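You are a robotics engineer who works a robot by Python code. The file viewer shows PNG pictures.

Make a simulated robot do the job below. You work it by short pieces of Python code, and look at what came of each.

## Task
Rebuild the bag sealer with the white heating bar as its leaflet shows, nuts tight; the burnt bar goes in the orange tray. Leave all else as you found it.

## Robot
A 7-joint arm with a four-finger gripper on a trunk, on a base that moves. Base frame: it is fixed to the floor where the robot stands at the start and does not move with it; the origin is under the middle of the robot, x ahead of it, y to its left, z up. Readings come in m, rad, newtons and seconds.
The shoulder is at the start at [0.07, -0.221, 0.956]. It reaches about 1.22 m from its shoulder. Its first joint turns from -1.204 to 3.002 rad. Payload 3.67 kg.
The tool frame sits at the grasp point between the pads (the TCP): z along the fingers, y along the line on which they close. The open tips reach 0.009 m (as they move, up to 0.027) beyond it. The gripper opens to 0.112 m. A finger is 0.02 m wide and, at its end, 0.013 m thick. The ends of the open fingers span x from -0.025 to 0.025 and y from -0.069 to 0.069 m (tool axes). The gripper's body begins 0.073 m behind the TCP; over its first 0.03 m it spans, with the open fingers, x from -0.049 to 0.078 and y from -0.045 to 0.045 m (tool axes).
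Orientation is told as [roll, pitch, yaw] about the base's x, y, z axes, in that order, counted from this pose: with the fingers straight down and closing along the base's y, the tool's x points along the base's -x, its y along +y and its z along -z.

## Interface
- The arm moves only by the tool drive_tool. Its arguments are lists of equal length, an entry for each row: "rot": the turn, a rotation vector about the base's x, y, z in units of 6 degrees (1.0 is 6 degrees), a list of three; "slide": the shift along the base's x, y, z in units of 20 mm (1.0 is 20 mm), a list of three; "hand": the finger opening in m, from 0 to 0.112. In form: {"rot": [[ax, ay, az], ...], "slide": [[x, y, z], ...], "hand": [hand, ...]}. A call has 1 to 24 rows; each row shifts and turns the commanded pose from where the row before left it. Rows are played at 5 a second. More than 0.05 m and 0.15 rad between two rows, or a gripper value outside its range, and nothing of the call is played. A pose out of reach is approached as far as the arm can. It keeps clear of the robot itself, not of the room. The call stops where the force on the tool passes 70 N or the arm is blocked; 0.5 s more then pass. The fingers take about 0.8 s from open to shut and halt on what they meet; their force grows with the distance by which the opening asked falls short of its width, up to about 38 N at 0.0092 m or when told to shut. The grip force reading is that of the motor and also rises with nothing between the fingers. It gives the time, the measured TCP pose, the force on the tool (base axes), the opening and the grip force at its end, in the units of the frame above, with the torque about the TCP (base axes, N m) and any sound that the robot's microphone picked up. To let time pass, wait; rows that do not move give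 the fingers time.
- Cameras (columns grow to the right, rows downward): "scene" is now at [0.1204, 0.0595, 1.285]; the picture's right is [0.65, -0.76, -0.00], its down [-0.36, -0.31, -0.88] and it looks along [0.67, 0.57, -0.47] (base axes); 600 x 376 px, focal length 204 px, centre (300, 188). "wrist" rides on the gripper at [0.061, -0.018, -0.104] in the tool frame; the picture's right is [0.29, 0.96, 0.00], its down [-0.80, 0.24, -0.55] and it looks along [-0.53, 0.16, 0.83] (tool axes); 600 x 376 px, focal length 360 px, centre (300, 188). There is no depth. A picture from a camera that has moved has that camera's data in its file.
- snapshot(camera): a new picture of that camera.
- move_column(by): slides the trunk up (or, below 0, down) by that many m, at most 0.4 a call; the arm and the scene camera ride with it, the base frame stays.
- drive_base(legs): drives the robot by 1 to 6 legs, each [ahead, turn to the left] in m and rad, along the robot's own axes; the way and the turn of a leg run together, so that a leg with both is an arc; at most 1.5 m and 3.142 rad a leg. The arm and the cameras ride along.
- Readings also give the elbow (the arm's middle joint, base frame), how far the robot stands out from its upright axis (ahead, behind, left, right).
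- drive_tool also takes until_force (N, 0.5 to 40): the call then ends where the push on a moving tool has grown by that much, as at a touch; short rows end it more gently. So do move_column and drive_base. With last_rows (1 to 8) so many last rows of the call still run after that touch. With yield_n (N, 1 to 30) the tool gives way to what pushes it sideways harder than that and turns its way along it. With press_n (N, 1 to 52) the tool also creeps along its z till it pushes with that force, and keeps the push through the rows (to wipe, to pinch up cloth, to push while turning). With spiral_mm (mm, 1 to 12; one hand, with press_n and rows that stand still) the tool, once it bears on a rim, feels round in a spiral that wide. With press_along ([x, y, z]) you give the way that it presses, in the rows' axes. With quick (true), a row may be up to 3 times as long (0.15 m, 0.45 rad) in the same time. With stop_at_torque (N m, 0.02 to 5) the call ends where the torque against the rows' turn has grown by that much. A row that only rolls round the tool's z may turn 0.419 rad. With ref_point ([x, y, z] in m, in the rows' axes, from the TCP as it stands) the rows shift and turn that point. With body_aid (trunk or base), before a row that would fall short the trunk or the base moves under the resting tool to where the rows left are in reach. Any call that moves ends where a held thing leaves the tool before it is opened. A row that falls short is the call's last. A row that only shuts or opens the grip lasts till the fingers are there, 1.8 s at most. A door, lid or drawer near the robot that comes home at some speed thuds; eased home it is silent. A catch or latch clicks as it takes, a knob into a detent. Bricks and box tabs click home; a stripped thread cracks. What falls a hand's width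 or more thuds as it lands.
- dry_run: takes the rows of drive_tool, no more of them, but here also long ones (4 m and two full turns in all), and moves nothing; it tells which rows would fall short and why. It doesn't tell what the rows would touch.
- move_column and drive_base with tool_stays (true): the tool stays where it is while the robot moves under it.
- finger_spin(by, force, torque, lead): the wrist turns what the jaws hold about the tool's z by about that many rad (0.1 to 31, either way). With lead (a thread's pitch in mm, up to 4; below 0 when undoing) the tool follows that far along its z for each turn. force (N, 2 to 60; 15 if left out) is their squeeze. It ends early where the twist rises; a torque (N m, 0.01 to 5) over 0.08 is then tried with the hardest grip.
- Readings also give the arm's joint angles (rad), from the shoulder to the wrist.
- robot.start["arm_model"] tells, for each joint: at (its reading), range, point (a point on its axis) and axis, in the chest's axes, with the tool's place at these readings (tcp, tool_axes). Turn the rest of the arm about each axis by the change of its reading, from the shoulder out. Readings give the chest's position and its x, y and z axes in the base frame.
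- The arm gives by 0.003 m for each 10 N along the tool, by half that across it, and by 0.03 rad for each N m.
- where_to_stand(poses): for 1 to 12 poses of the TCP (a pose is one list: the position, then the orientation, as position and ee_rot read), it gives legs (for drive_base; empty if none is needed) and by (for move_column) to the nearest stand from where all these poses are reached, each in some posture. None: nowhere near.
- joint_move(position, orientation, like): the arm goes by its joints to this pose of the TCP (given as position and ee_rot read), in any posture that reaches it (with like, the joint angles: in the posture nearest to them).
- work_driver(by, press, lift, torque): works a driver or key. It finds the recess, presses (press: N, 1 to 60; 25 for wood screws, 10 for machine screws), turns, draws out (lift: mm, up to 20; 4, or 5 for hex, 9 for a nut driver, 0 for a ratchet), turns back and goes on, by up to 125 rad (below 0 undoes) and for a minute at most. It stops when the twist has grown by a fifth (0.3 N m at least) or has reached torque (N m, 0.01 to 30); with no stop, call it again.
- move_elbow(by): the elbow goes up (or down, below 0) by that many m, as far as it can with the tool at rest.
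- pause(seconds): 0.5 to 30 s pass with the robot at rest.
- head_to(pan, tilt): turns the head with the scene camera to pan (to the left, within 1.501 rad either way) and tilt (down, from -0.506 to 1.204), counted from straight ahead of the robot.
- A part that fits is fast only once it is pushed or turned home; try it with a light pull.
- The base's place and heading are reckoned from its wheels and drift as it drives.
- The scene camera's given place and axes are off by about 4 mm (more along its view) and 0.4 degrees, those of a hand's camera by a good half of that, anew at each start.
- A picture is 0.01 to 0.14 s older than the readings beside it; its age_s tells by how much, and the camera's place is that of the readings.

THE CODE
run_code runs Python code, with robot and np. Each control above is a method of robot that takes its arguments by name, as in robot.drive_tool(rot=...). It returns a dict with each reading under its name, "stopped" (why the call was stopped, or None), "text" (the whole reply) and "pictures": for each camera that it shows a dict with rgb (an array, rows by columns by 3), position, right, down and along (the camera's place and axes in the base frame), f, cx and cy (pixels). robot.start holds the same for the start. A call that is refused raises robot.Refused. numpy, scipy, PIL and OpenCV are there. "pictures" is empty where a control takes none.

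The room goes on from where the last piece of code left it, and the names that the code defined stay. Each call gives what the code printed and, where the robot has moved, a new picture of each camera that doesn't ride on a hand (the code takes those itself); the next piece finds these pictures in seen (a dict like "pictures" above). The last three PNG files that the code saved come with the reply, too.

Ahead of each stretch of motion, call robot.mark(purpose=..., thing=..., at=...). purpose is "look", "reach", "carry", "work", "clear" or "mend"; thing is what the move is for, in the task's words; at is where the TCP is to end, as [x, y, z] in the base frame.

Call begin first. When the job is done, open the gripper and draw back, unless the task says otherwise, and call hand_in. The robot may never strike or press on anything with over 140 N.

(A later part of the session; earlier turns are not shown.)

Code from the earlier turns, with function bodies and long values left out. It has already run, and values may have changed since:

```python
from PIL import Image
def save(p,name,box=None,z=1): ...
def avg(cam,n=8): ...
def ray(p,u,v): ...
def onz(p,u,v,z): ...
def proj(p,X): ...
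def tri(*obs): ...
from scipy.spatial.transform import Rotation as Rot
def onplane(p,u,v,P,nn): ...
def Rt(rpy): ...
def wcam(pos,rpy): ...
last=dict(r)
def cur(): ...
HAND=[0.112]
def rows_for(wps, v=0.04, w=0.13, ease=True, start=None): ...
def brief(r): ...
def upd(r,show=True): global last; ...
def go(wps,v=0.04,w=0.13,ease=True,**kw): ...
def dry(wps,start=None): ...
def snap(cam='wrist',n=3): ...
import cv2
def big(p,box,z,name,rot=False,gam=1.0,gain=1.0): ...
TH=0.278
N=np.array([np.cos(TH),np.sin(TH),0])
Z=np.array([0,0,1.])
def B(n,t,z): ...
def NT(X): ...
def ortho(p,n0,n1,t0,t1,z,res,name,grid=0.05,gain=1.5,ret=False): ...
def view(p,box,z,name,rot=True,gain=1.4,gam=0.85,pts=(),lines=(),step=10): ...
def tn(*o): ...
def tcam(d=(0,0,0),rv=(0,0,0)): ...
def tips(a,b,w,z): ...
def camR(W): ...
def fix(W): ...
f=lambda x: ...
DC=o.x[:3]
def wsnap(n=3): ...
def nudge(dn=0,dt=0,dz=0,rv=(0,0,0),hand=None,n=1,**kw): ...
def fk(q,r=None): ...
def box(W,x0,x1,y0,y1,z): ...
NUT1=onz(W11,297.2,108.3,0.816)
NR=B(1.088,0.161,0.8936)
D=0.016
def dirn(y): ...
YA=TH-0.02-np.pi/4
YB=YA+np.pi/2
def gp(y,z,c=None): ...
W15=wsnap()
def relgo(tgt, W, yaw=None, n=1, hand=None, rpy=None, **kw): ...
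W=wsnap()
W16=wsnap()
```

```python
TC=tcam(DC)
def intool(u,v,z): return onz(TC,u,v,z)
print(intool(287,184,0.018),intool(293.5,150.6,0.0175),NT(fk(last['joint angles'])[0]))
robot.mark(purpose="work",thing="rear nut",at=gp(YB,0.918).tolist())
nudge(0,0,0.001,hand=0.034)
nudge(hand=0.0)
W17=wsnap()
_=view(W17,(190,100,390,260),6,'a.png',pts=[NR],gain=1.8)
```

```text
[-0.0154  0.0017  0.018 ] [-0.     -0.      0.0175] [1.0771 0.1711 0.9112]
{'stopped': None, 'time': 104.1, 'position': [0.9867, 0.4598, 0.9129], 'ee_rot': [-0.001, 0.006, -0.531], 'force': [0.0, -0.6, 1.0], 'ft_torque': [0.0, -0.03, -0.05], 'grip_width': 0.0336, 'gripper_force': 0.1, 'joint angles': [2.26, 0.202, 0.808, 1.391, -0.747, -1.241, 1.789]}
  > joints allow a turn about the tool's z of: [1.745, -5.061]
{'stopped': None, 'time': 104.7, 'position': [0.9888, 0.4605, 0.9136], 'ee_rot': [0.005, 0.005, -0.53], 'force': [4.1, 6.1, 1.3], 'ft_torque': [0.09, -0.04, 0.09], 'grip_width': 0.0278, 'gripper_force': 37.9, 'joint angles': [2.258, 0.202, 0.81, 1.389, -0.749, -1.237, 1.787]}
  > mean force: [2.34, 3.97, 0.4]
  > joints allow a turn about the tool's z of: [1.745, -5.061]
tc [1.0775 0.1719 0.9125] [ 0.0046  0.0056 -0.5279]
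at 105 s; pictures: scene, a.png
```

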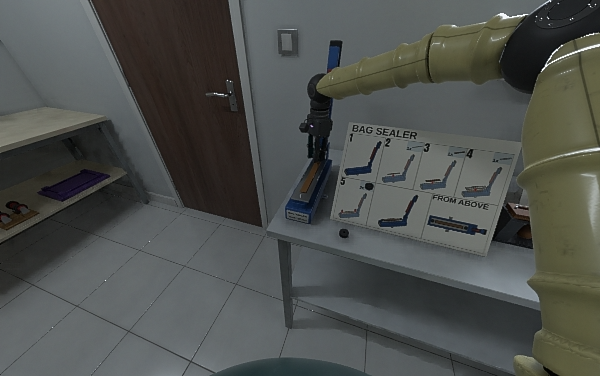

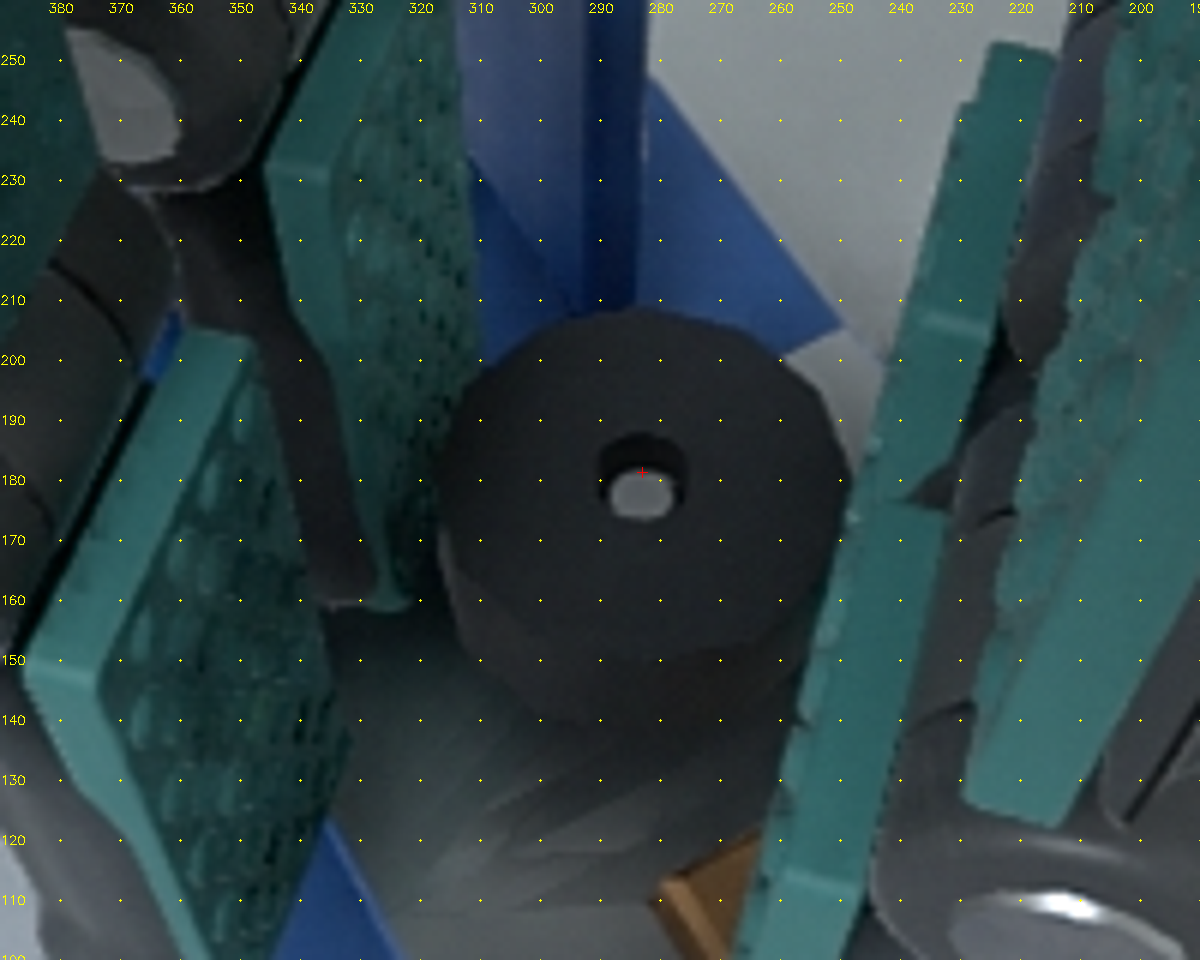

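```python
print(intool(283,180.6,0.019))
D=0.015
def arc(y0,y1,n,hand,dz=0,extra=np.zeros(3),D_=None):
    D_=D if D_ is None else D_
    wt=np.ones(n)
    if n>=4: wt[0]=wt[-1]=0.6
    f=np.r_[0,np.cumsum(wt)/wt.sum()];ys=y0+(y1-y0)*f
    return dict(rot=[[0,0,(ys[i+1]-ys[i])/np.radians(6)] for i in range(n)],
        slide=[((-D_*(dirn(ys[i+1])-dirn(ys[i]))+(Z*dz+extra)*(f[i+1]-f[i]))/0.02).tolist() for i in range(n)],hand=[hand]*n)
def play(R_,show=True,**kw):
    HAND[0]=R_['hand'][-1];return upd(robot.drive_tool(**R_,**kw),show)
r=play(arc(YA,YB,14,0.0,0.00025,0.0008*dirn(YA+np.pi/2)),stop_at_torque=1.5)
W18=wsnap()
_=view(W18,(170,80,410,280),5,'a.png',pts=[NR],gain=1.8)
```

```text
[-0.015  -0.0001  0.019 ]
{'stopped': None, 'time': 107.9, 'position': [0.9947, 0.4402, 0.9139], 'ee_rot': [0.005, -0.001, 1.045], 'force': [-0.3, 1.1, 2.4], 'ft_torque': [0.03, 0.02, -0.03], 'grip_width': 0.0278, 'gripper_force': 37.8, 'joint angles': [2.119, 0.342, 1.07, 1.419, -1.005, -1.388, 0.335]}
  > joints allow a turn about the tool's z of: [3.316, -3.316]
tc [1.0769 0.1509 0.9131] [ 0.0021 -0.0014  1.0441]
at 108 s; pictures: scene, a.png
```

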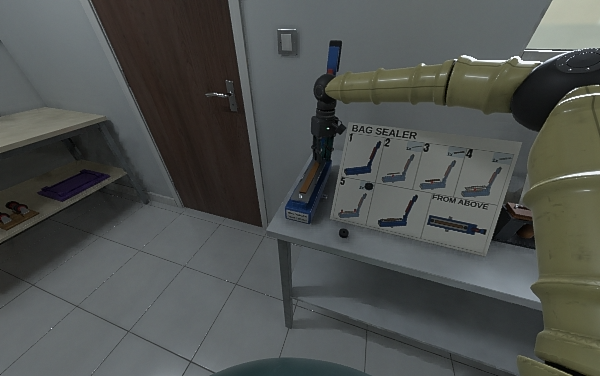

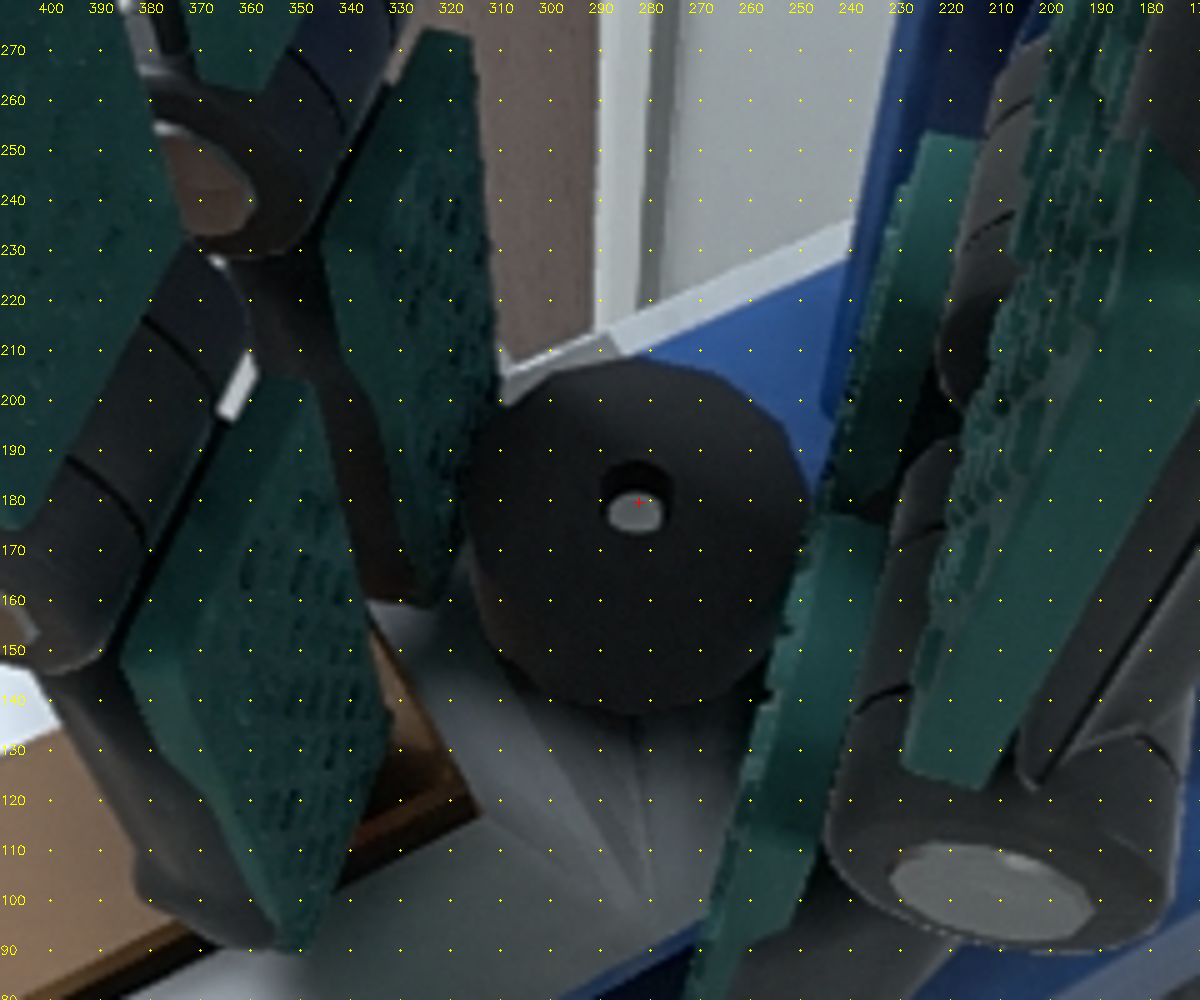

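```python
def forearm_gap():
    e=np.array(last['elbow']);wr=np.array(last['position'])-Rt(last['ee_rot'])[:,2]*0.2215
    P=wr+(e-wr)*np.linspace(0,1,40)[:,None];Q=np.array([B(1.005,t,1.07) for t in np.linspace(0.068,-0.35,40)])
    return np.linalg.norm(P[:,None]-Q[None],axis=2).min()
print(last['elbow'],forearm_gap())
def still(h,n=1): return dict(rot=[[0,0,0]]*n,slide=[[0,0,0]]*n,hand=[h]*n)
def cat(*Rs): return {k:sum((R_[k] for R_ in Rs),[]) for k in('rot','slide','hand')}
def line(r): print(round(r['time'],1),NT(r['position']),r['ee_rot'],r.get('mean force',r['force']),r['ft_torque'],r['grip_width'],r['gripper_force'],round(forearm_gap(),3),r['stopped'],r.get('sound',''))
def undo_stroke(g=0.022):
    r=play(cat(still(0.035),arc(YB,YA,12,0.035)),False)
    if r['stopped']: line(r);return False
    r=play(still(g),False);line(r)
    if np.linalg.norm(r['force'])>18: return False
    r=play(arc(YA,YB,12,g,0.00025),False);line(r)
    return not r['stopped'] and np.linalg.norm(r['force'])<18 and forearm_gap()>0.07
nst=1
for i in range(2):
    ok=undo_stroke();nst+=1
    if not ok: break
W=wsnap()
_=view(W,(170,80,410,280),5,'a.png',pts=[NR],gain=1.8)
```

```text
[0.8734, -0.0197, 1.203] 0.08256183111222072
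111.7 [1.0785 0.1721 0.913 ] [0.0, 0.002, -0.528] [0.08, 0.43, 0.56] [-0.07, 0.04, -0.04] 0.0276 19.7 0.096 None 
114.6 [1.0783 0.1487 0.9124] [0.005, -0.001, 1.042] [1.0, -0.2, 0.5] [-0.01, 0.04, -0.06] 0.0276 19.6 0.081 None 
118.9 [1.0786 0.1716 0.914 ] [0.0, 0.004, -0.526] [0.26, 1.49, 0.01] [-0.02, -0.01, 0.03] 0.028 19.0 0.097 None 
121.7 [1.0788 0.1522 0.9137] [0.003, -0.005, 1.043] [1.9, 6.0, -0.4] [0.05, -0.06, -0.03] 0.028 18.4 0.083 None 
tc [1.0768 0.1521 0.9128] [ 0.0017 -0.0021  1.0413]
at 122 s; pictures: scene, a.png
```

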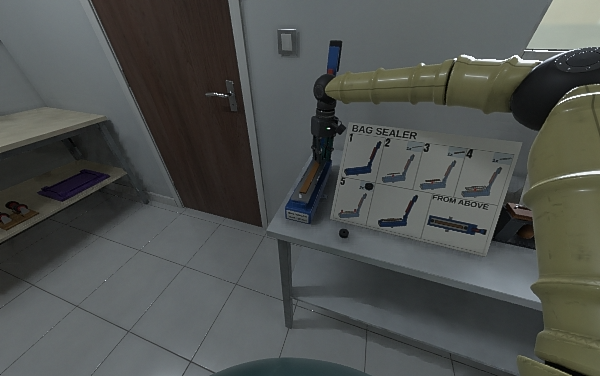

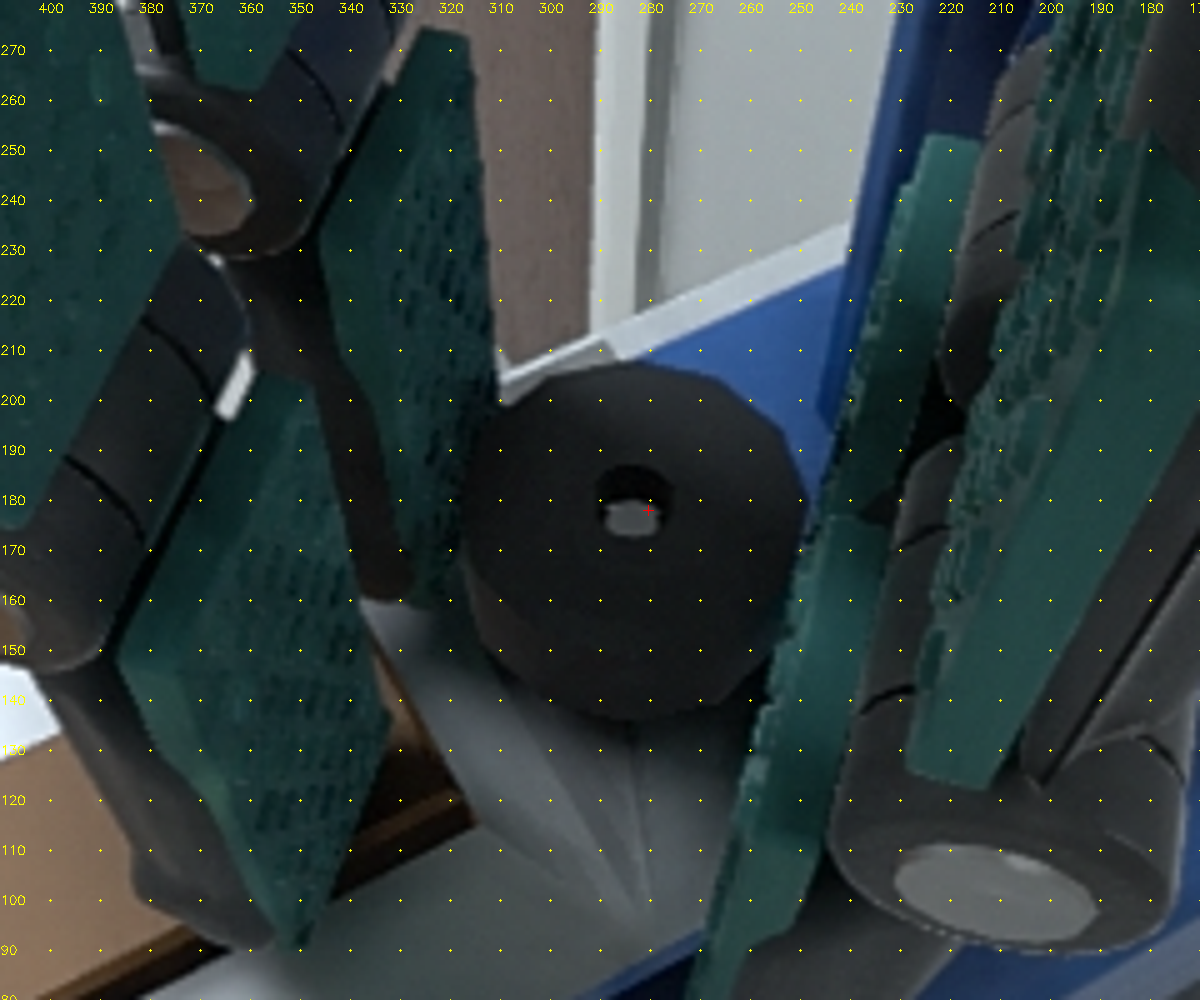

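```python
def undo_stroke(g=0.022):
    r=play(cat(still(0.035),arc(YB,YA,12,0.035,-0.00015)),False)
    if r['stopped']: line(r);return False
    r=play(still(g),False)
    if np.linalg.norm(r['force'])>18: line(r);return False
    r=play(arc(YA,YB,12,g,0.00025),False);line(r)
    return not r['stopped'] and np.linalg.norm(r['force'])<18 and forearm_gap()>0.07
while nst<16:
    ok=undo_stroke();nst+=1
    if not ok: break
print(nst)
W=wsnap()
_=view(W,(170,80,410,280),5,'a.png',pts=[NR],gain=1.8)
```

```text
129.4 [1.0779 0.1505 0.9125] [0.003, -0.004, 1.039] [3.2, 5.7, 0.4] [0.07, -0.17, -0.03] 0.028 18.7 0.081 None 
136.8 [1.0786 0.1517 0.9137] [0.001, 0.001, 1.038] [3.9, 4.5, 0.4] [0.17, 0.0, -0.03] 0.0281 22.0 0.083 None 
143.8 [1.0782 0.1518 0.9119] [0.003, 0.0, 1.041] [2.8, 5.9, -0.9] [0.1, -0.16, -0.04] 0.028 18.7 0.081 None 
151.9 [1.0761 0.1505 0.9128] [0.002, -0.005, 1.044] [2.0, 5.2, 1.7] [0.11, -0.09, 0.0] 0.0279 18.4 0.082 None 
159.6 [1.0789 0.1517 0.9117] [0.001, 0.0, 1.04] [4.5, 6.1, 1.8] [0.21, -0.06, -0.05] 0.0279 22.4 0.082 None 
166.9 [1.0764 0.1508 0.9134] [0.005, -0.001, 1.045] [2.2, 4.3, 1.2] [0.06, -0.19, -0.01] 0.0281 19.6 0.083 None 
174.3 [1.0773 0.1509 0.9137] [0.003, -0.007, 1.048] [3.3, 4.6, 3.2] [0.1, -0.06, -0.05] 0.0278 18.4 0.083 None 
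181.7 [1.0777 0.1504 0.9125] [0.003, 0.002, 1.042] [3.5, 4.3, 1.0] [0.13, -0.01, -0.02] 0.0282 18.7 0.083 None 
189.5 [1.0772 0.1515 0.9125] [0.006, 0.002, 1.045] [-0.7, 1.2, -0.3] [-0.09, -0.01, 0.05] 0.028 18.5 0.082 None 
196.5 [1.0779 0.1505 0.9134] [0.006, 0.0, 1.048] [-2.5, 2.4, 2.4] [0.01, -0.1, 0.0] 0.0281 18.9 0.084 None 
203.1 [1.0773 0.1506 0.912 ] [0.0, 0.003, 1.045] [1.7, -2.2, 0.2] [-0.05, -0.02, -0.09] 0.0278 18.8 0.082 None 
209.8 [1.0785 0.1505 0.9116] [0.001, -0.004, 1.037] [3.5, 2.7, 1.1] [0.1, -0.04, -0.05] 0.028 18.7 0.082 None 
217.0 [1.078  0.1505 0.9129] [0.004, 0.004, 1.042] [-0.8, 2.4, 1.5] [0.02, -0.18, 0.01] 0.0278 18.5 0.082 None 
16
tc [1.0771 0.151  0.9129] [0.0051 0.0051 1.0423]
at 217 s; pictures: scene, a.png
```

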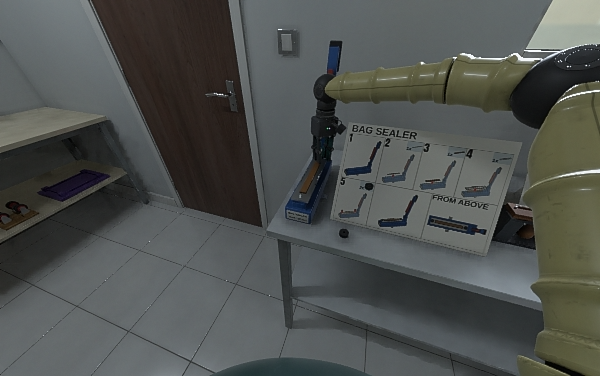

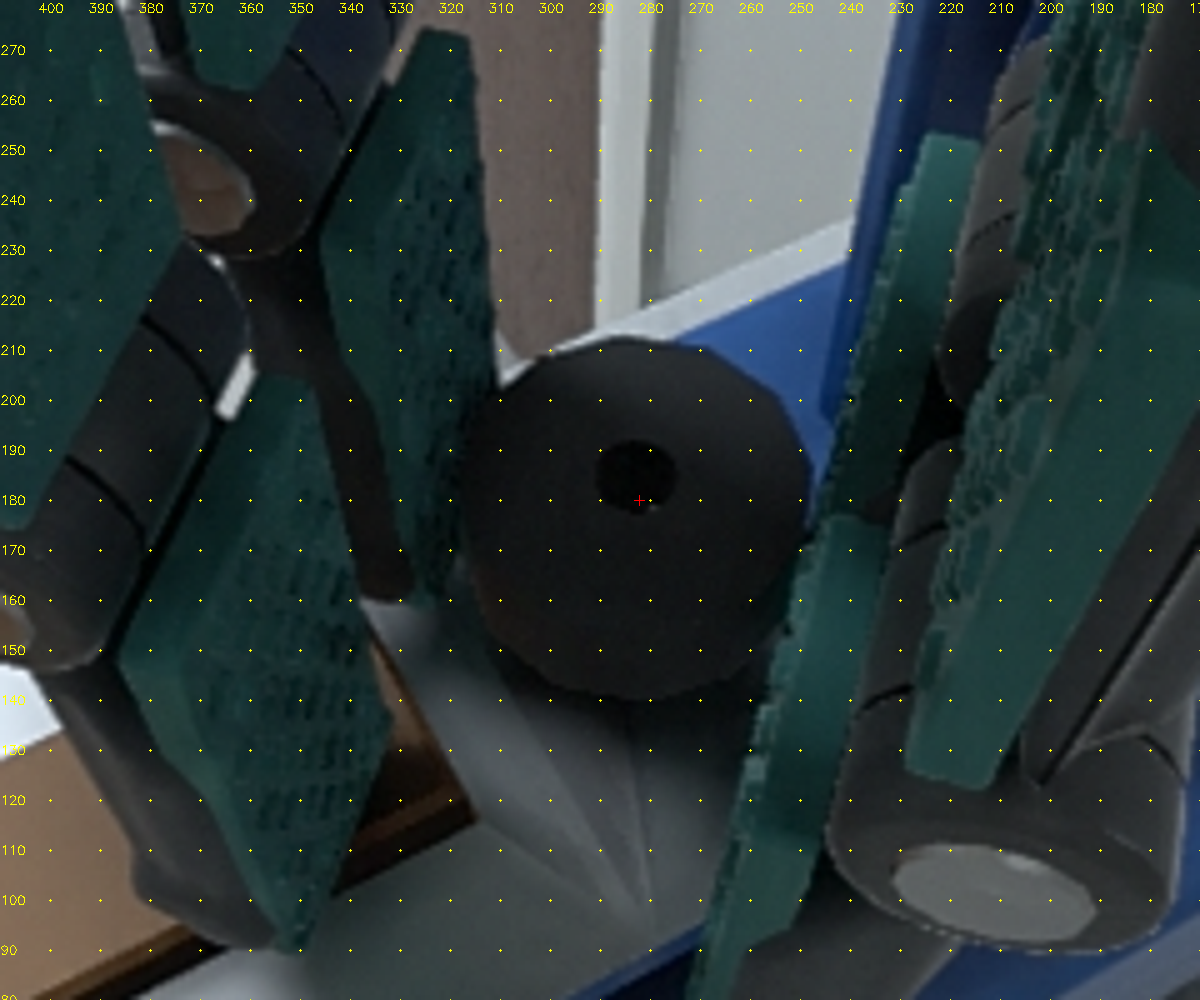

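```python
r=nudge(0,0,0.02,n=12,until_force=6)
W19=wsnap()
_=view(W19,(170,80,410,280),5,'a.png',pts=[NR],gain=1.8)
```

```text
{'stopped': "stopped in row 4: the force on the tool changed by as much as was asked; the commanded pose now lies on the row's line, as far along as the tool got", 'time': 218.2, 'position': [0.9952, 0.4406, 0.9129], 'ee_rot': [0.002, 0.002, 1.043], 'force': [0.9, 3.5, -1.5], 'ft_torque': [0.05, -0.05, 0.05], 'grip_width': 0.0278, 'gripper_force': 18.7, 'joint angles': [2.131, 0.333, 1.047, 1.417, -0.986, -1.377, 0.325]}
  > joints allow a turn about the tool's z of: [3.316, -3.316]
  > stopped in row 4: the force on the tool changed by as much as was asked; the commanded pose now lies on the row's line, as far along as the tool got
tc [1.077  0.151  0.9128] [0.0035 0.0038 1.0442]
at 218 s; pictures: scene, a.png
```

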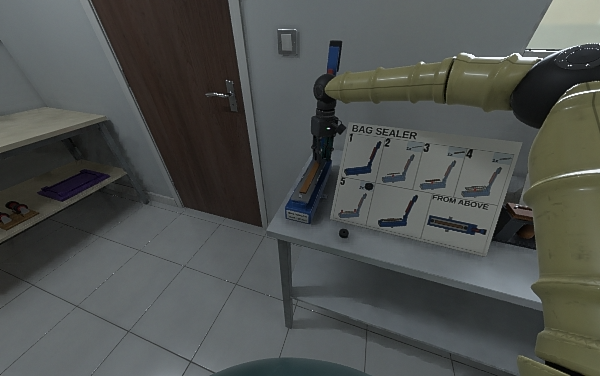

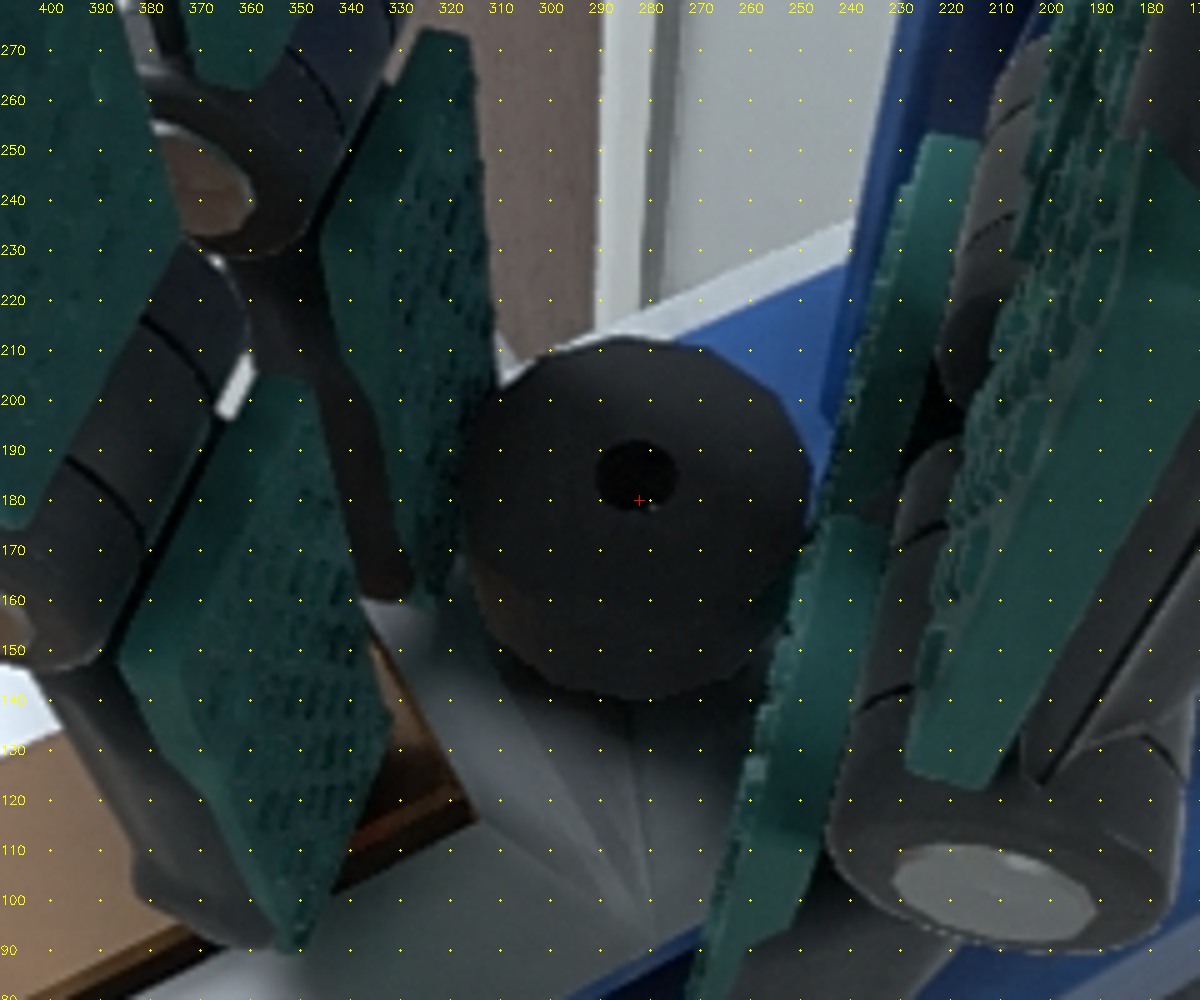

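```python
for i in range(2):
    ok=undo_stroke();nst+=1
    if not ok: break
r=nudge(0,0,0.02,n=12,until_force=6)
W19=wsnap()
_=view(W19,(170,80,410,280),5,'a.png',pts=[NR],gain=1.8)
```

```text
225.3 [1.0772 0.1507 0.9127] [0.006, 0.0, 1.045] [0.4, 1.9, 0.5] [0.08, -0.01, -0.01] 0.0279 18.7 0.083 None 
231.9 [1.0769 0.1508 0.9143] [0.005, -0.003, 1.045] [0.1, 2.1, 1.5] [0.07, -0.01, 0.01] 0.0281 19.0 0.084 None 
{'stopped': None, 'time': 234.8, 'position': [0.9934, 0.4414, 0.9339], 'ee_rot': [0.004, 0.0, 1.043], 'force': [-0.5, 0.8, -1.0], 'ft_torque': [-0.01, 0.0, -0.03], 'grip_width': 0.0281, 'gripper_force': 18.8, 'joint angles': [2.149, 0.332, 1.058, 1.401, -0.972, -1.403, 0.318]}
  > joints allow a turn about the tool's z of: [3.316, -3.316]
tc [1.0778 0.1511 0.934 ] [ 0.0024 -0.0018  1.0414]
at 235 s; pictures: scene, a.png
```

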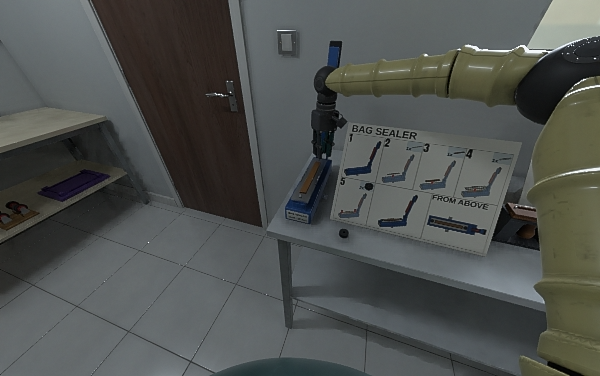

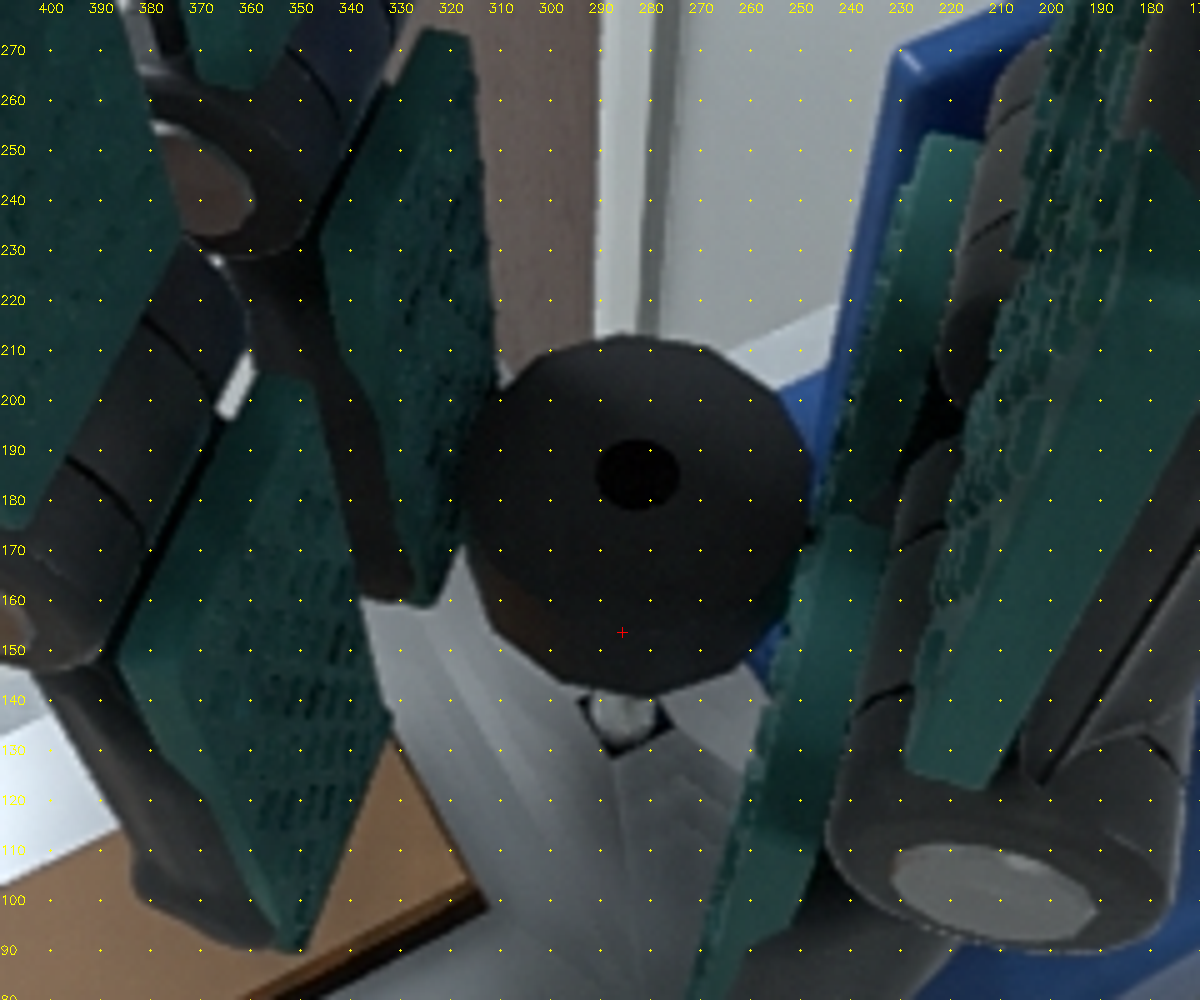

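```python
robot.mark(purpose="carry",thing="rear nut",at=B(0.79,-0.045,0.832).tolist())
wp=[(B(1.045,0.17,0.965),(0,0,TH+0.1),None),(B(0.84,0.16,0.965),(0,0,TH),None),(B(0.79,0.08,0.945),None,None),(B(0.79,-0.03,0.89),None,None),(B(0.79,-0.045,0.845),None,None)]
dry(wp)
go(wp,v=0.03,w=0.14)
r=nudge(0,0,-0.02,n=10,until_force=3)
print(NT(r['position']))
W20=wsnap()
_=view(W20,(100,0,500,300),3.5,'a.png',step=20)
```

```text
every row is in reach
{'stopped': None, 'time': 240.0, 'position': [0.774, 0.1749, 0.8502], 'ee_rot': [0.0, 0.006, 0.276], 'force': [-0.4, 0.1, 0.1], 'ft_torque': [0.01, 0.0, -0.01], 'grip_width': 0.0281, 'gripper_force': 18.6, 'joint angles': [2.536, 0.703, 0.763, 2.335, -1.068, -1.087, 1.419]}
  > joints allow a turn about the tool's z of: [2.967, -4.538]
{'stopped': None, 'time': 240.6, 'position': [0.7719, 0.1708, 0.8427], 'ee_rot': [0.0, 0.006, 0.276], 'force': [0.0, 0.0, -0.1], 'ft_torque': [-0.01, 0.04, 0.02], 'grip_width': 0.0281, 'gripper_force': 18.7, 'joint angles': [2.531, 0.705, 0.749, 2.346, -1.086, -1.073, 1.424]}
  > joints allow a turn about the tool's z of: [2.967, -4.538]
{'stopped': "stopped in row 8: the force on the tool changed by as much as was asked; the commanded pose now lies on the row's line, as far along as the tool got", 'time': 242.7, 'position': [0.7728, 0.1718, 0.832], 'ee_rot': [0.0, 0.004, 0.276], 'force': [-0.5, 0.2, 0.9], 'ft_torque': [0.02, -0.01, 0.04], 'grip_width': 0.0281, 'gripper_force': 18.8, 'joint angles': [2.52, 0.695, 0.733, 2.349, -1.105, -1.051, 1.435]}
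  > joints allow a turn about the tool's z of: [2.967, -4.538]
  > stopped in row 8: the force on the tool changed by as much as was asked; the commanded pose now lies on the row's line, as far along as the tool got
[ 0.7903 -0.0469  0.832 ]
tc [ 0.7903 -0.0472  0.8314] [-0.0012  0.0038  0.2746]
at 243 s; pictures: scene, a.png
```

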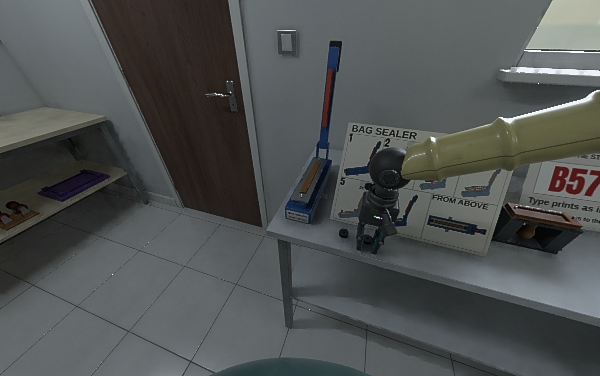

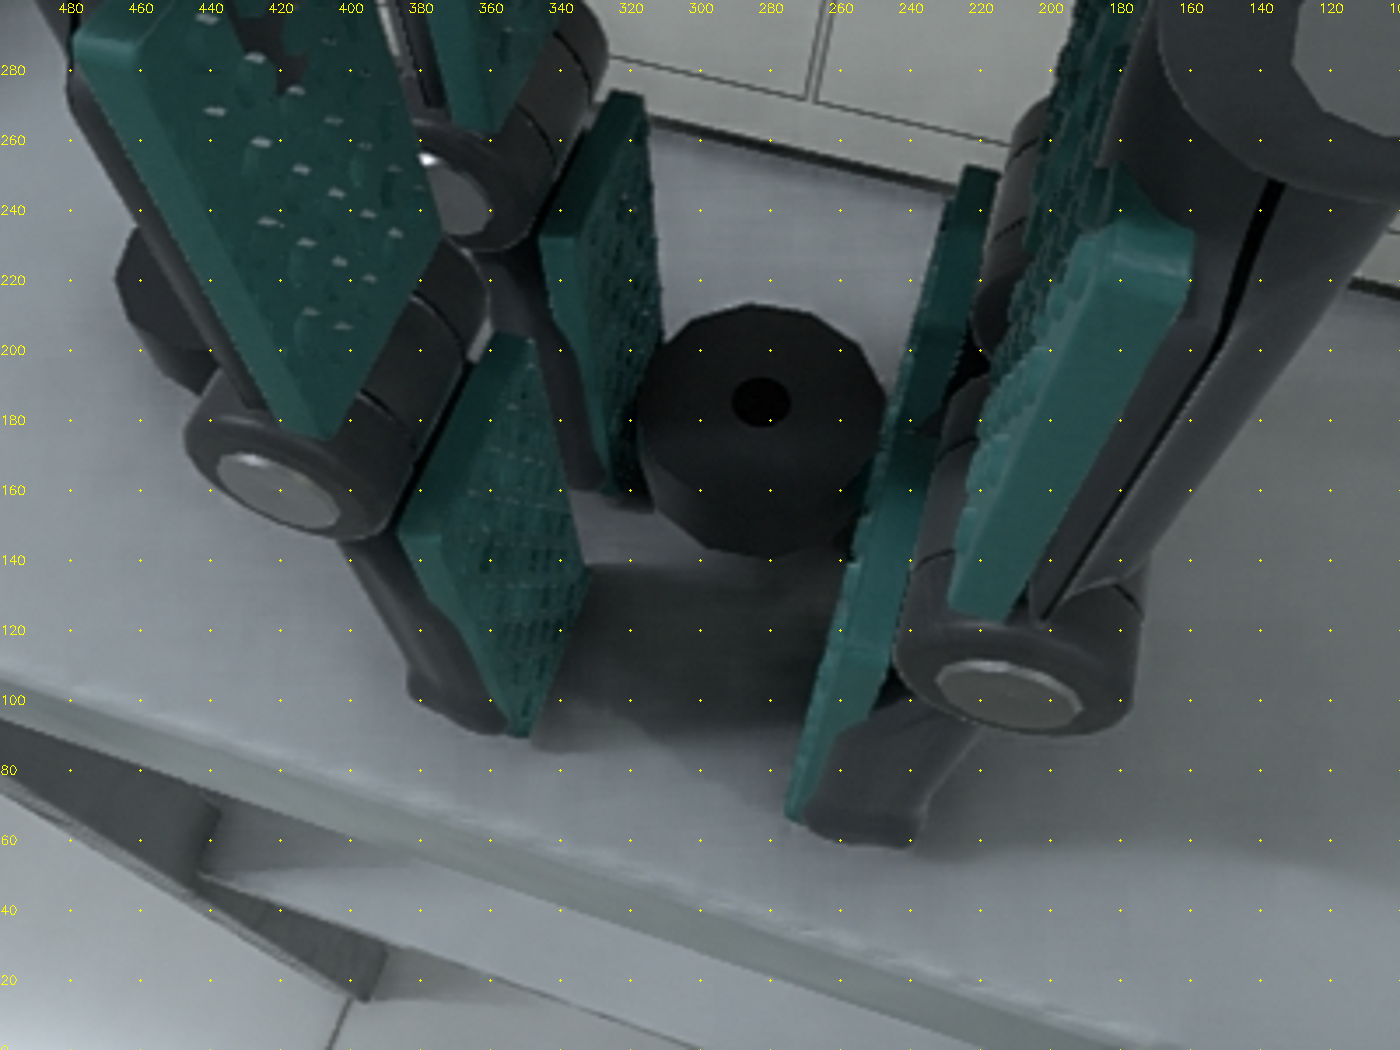

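```python
robot.mark(purpose="clear",thing="rear nut",at=B(0.79,-0.047,0.875).tolist())
play(cat(still(0.039),dict(rot=[[0,0,0]]*2,slide=[[0,0,1.1]]*2,hand=[0.039]*2)),False)
W21=wsnap()
YS=TH-0.011
def SP(n,z,dt=0): return B(n,0.1637-(n-0.8476)*0.011+dt,z)
robot.mark(purpose="reach",thing="clamp frame",at=SP(0.99,0.9005).tolist())
go([(B(0.79,0.03,0.95),None,0.05),(B(0.84,0.15,0.97),(0,0,YS),0.066),(SP(0.95,0.96),None,0.068),(SP(0.99,0.935),None,None)],v=0.035)
print(forearm_gap())
W22=wsnap()
_=view(W22,(100,0,500,340),3.5,'a.png',step=20)
_=ortho(W22,0.93,1.11,0.12,0.205,0.877,0.00015,'b.png',0.01,1.6)
_=view(W21,(130,0,480,240),3,'c.png',step=20,pts=[NUT1])
```

```text
tc [ 0.7902 -0.0471  0.8743] [0.0017 0.0039 0.2758]
{'stopped': None, 'time': 247.4, 'position': [0.9059, 0.4277, 0.9369], 'ee_rot': [-0.003, 0.0, 0.268], 'force': [-0.3, 0.6, 0.2], 'ft_torque': [-0.05, 0.01, 0.0], 'grip_width': 0.0663, 'gripper_force': 0.0, 'joint angles': [2.313, 0.302, 0.932, 1.618, -0.846, -1.262, 1.182]}
  > joints allow a turn about the tool's z of: [2.443, -4.363]
0.11997502535774514
tc [0.9892 0.1624 0.9355] [-0.0043  0.001   0.267 ]
at 247 s; pictures: scene, a.png, b.png, c.png
```

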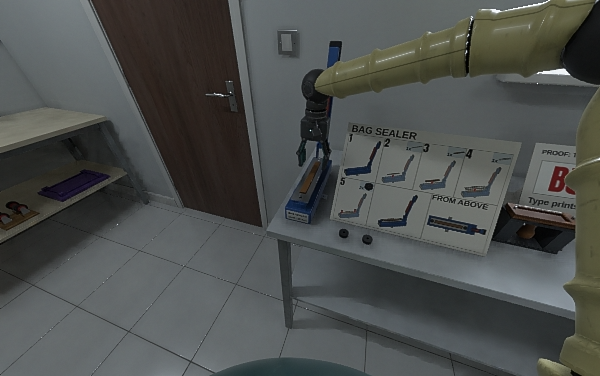

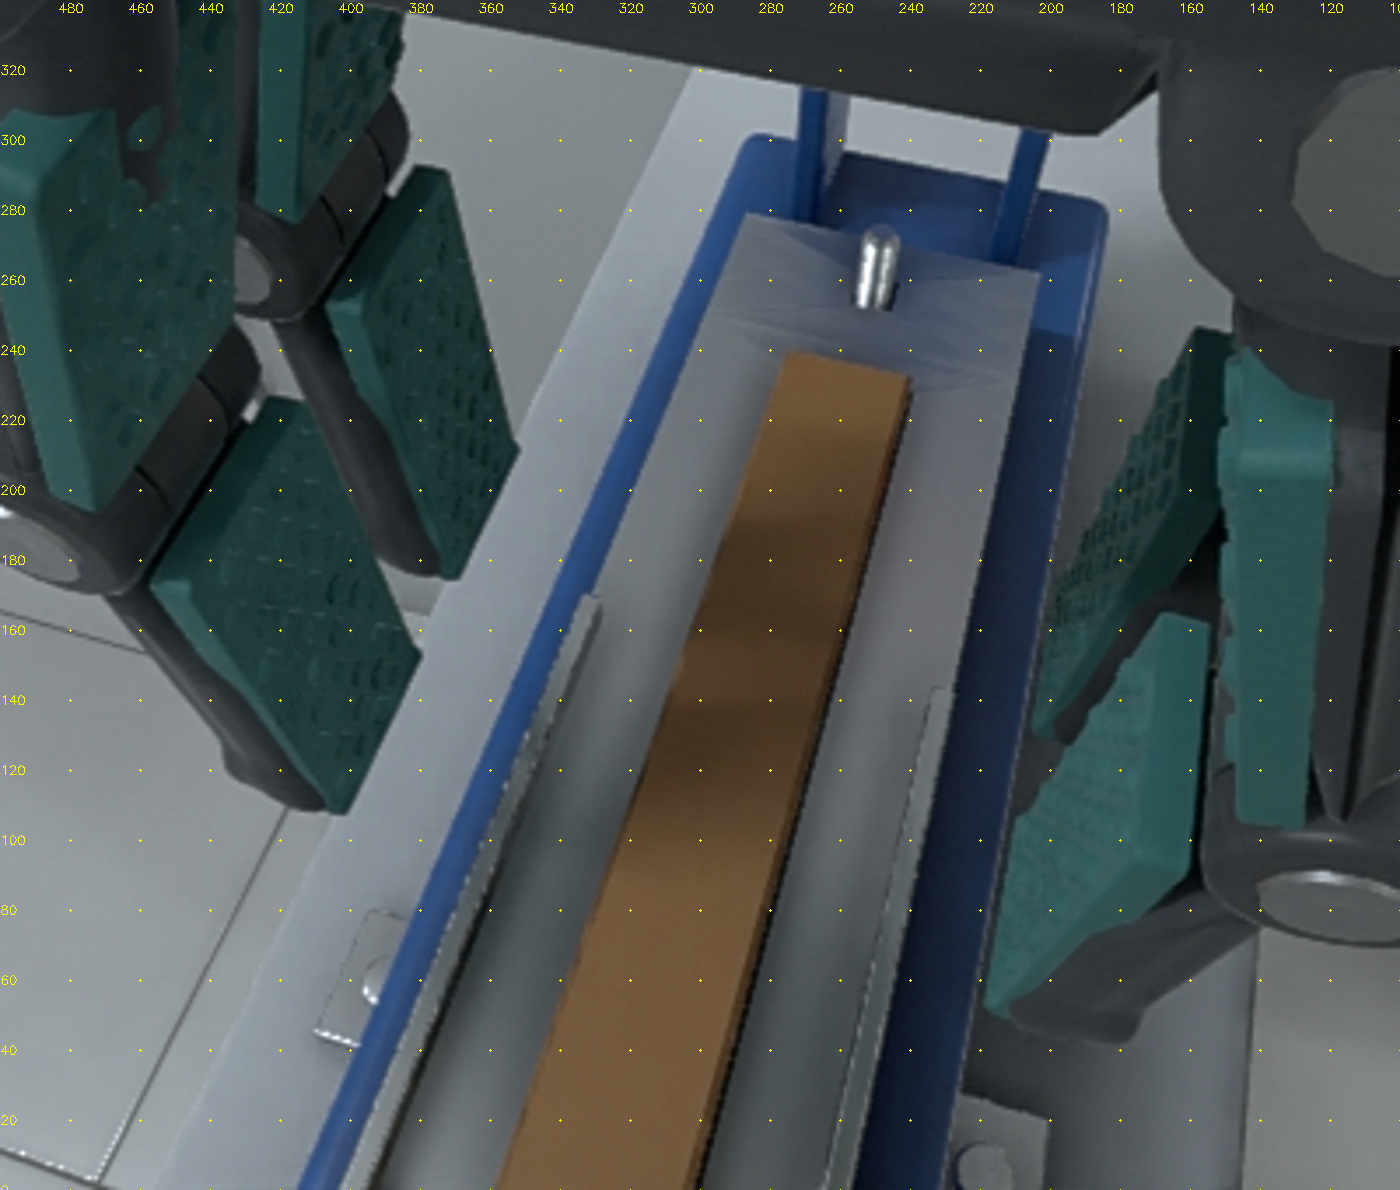

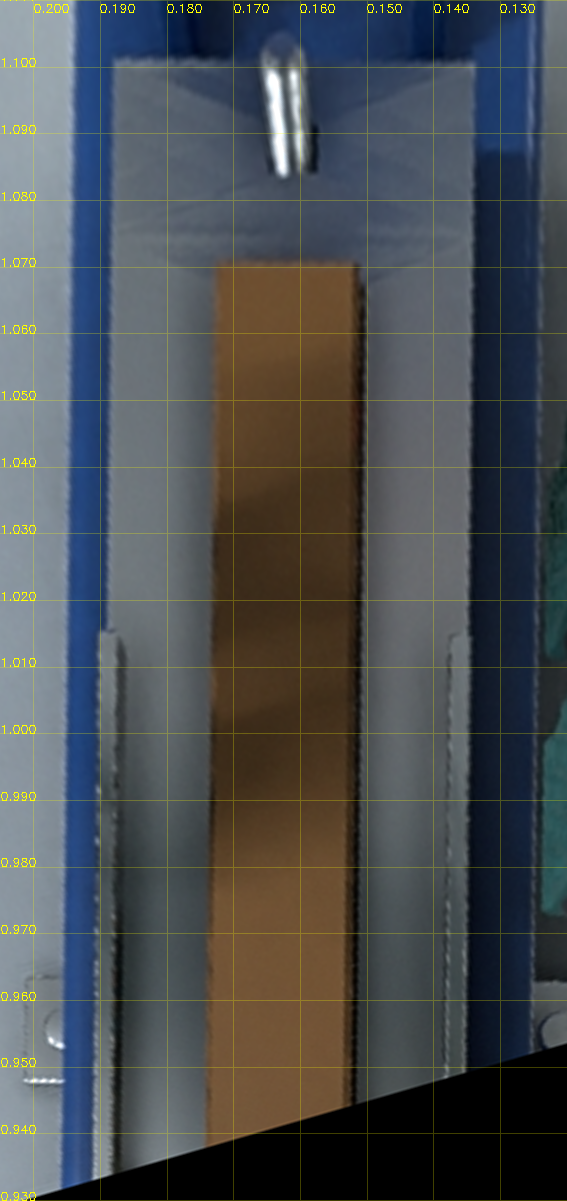

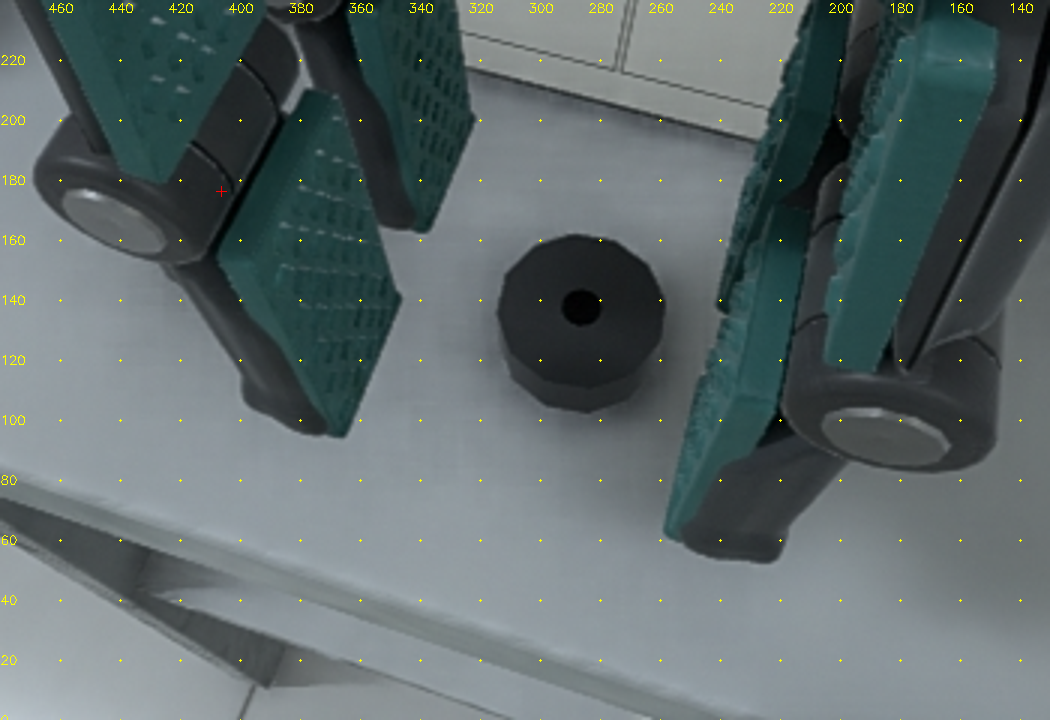

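```python
NUT2=onz(W21,286.4,137.5,0.816);print(NT(NUT2))
r=relgo(SP(0.989,0.8997),W22,yaw=YS,n=4,hand=0.064)
W23=wsnap()
_=view(W23,(100,0,500,340),3.5,'a.png',step=20)
def tortho(W,x0,x1,y0,y1,z,res,name,grid=0.01,gain=1.6):
    # plan view in tool axes: up = -x (ahead), left = +y
    xs=np.arange(x0,x1,res);ys=np.arange(y1,y0,-res)
    X=np.stack(np.broadcast_arrays(xs[:,None],ys[None,:],z),-1)
    uv=proj(TC,X).astype('float32')-0.5
    im=cv2.remap(np.clip(np.asarray(W['rgb'])*float(gain),0,255).astype('uint8'),uv[...,0],uv[...,1],cv2.INTER_CUBIC)
    if grid:
        ov=im.copy()
        for x in np.arange(np.ceil(x0/grid)*grid,x1,grid):
            k=int(round((x-x0)/res));cv2.line(ov,(0,k),(im.shape[1],k),(255,255,0),1)
        for y in np.arange(np.ceil(y0/grid)*grid,y1,grid):
            k=int(round((y1-y)/res));cv2.line(ov,(k,0),(k,im.shape[0]),(255,0,0) if abs(y)<1e-6 else (255,255,0),1)
        im=cv2.addWeighted(im,.7,ov,.3,0)
        for x in np.arange(np.ceil(x0/grid)*grid,x1,grid): cv2.putText(im,'%d'%round(x*1000),(0,int((x-x0)/res)),0,.4,(255,255,0))
        for y in np.arange(np.ceil(y0/grid)*grid,y1,grid): cv2.putText(im,'%d'%round(y*1000),(int((y1-y)/res),12),0,.4,(255,255,0))
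    if name: Image.fromarray(im).save(name)
    return im
_=tortho(W23,-0.11,0.05,-0.04,0.04,0.0227,0.00015,'b.png')
```

```text
[ 0.8048 -0.047   0.816 ]
{'stopped': None, 'time': 248.7, 'position': [0.9064, 0.4262, 0.8992], 'ee_rot': [-0.001, 0.0, 0.268], 'force': [0.1, 0.2, -0.3], 'ft_torque': [0.02, 0.0, -0.01], 'grip_width': 0.0632, 'gripper_force': 0.0, 'joint angles': [2.283, 0.302, 0.913, 1.646, -0.876, -1.21, 1.199]}
  > joints allow a turn about the tool's z of: [2.443, -4.363]
tc [0.9905 0.1608 0.8976] [-0.002   0.0002  0.2665]
at 249 s; pictures: scene, a.png, b.png
```

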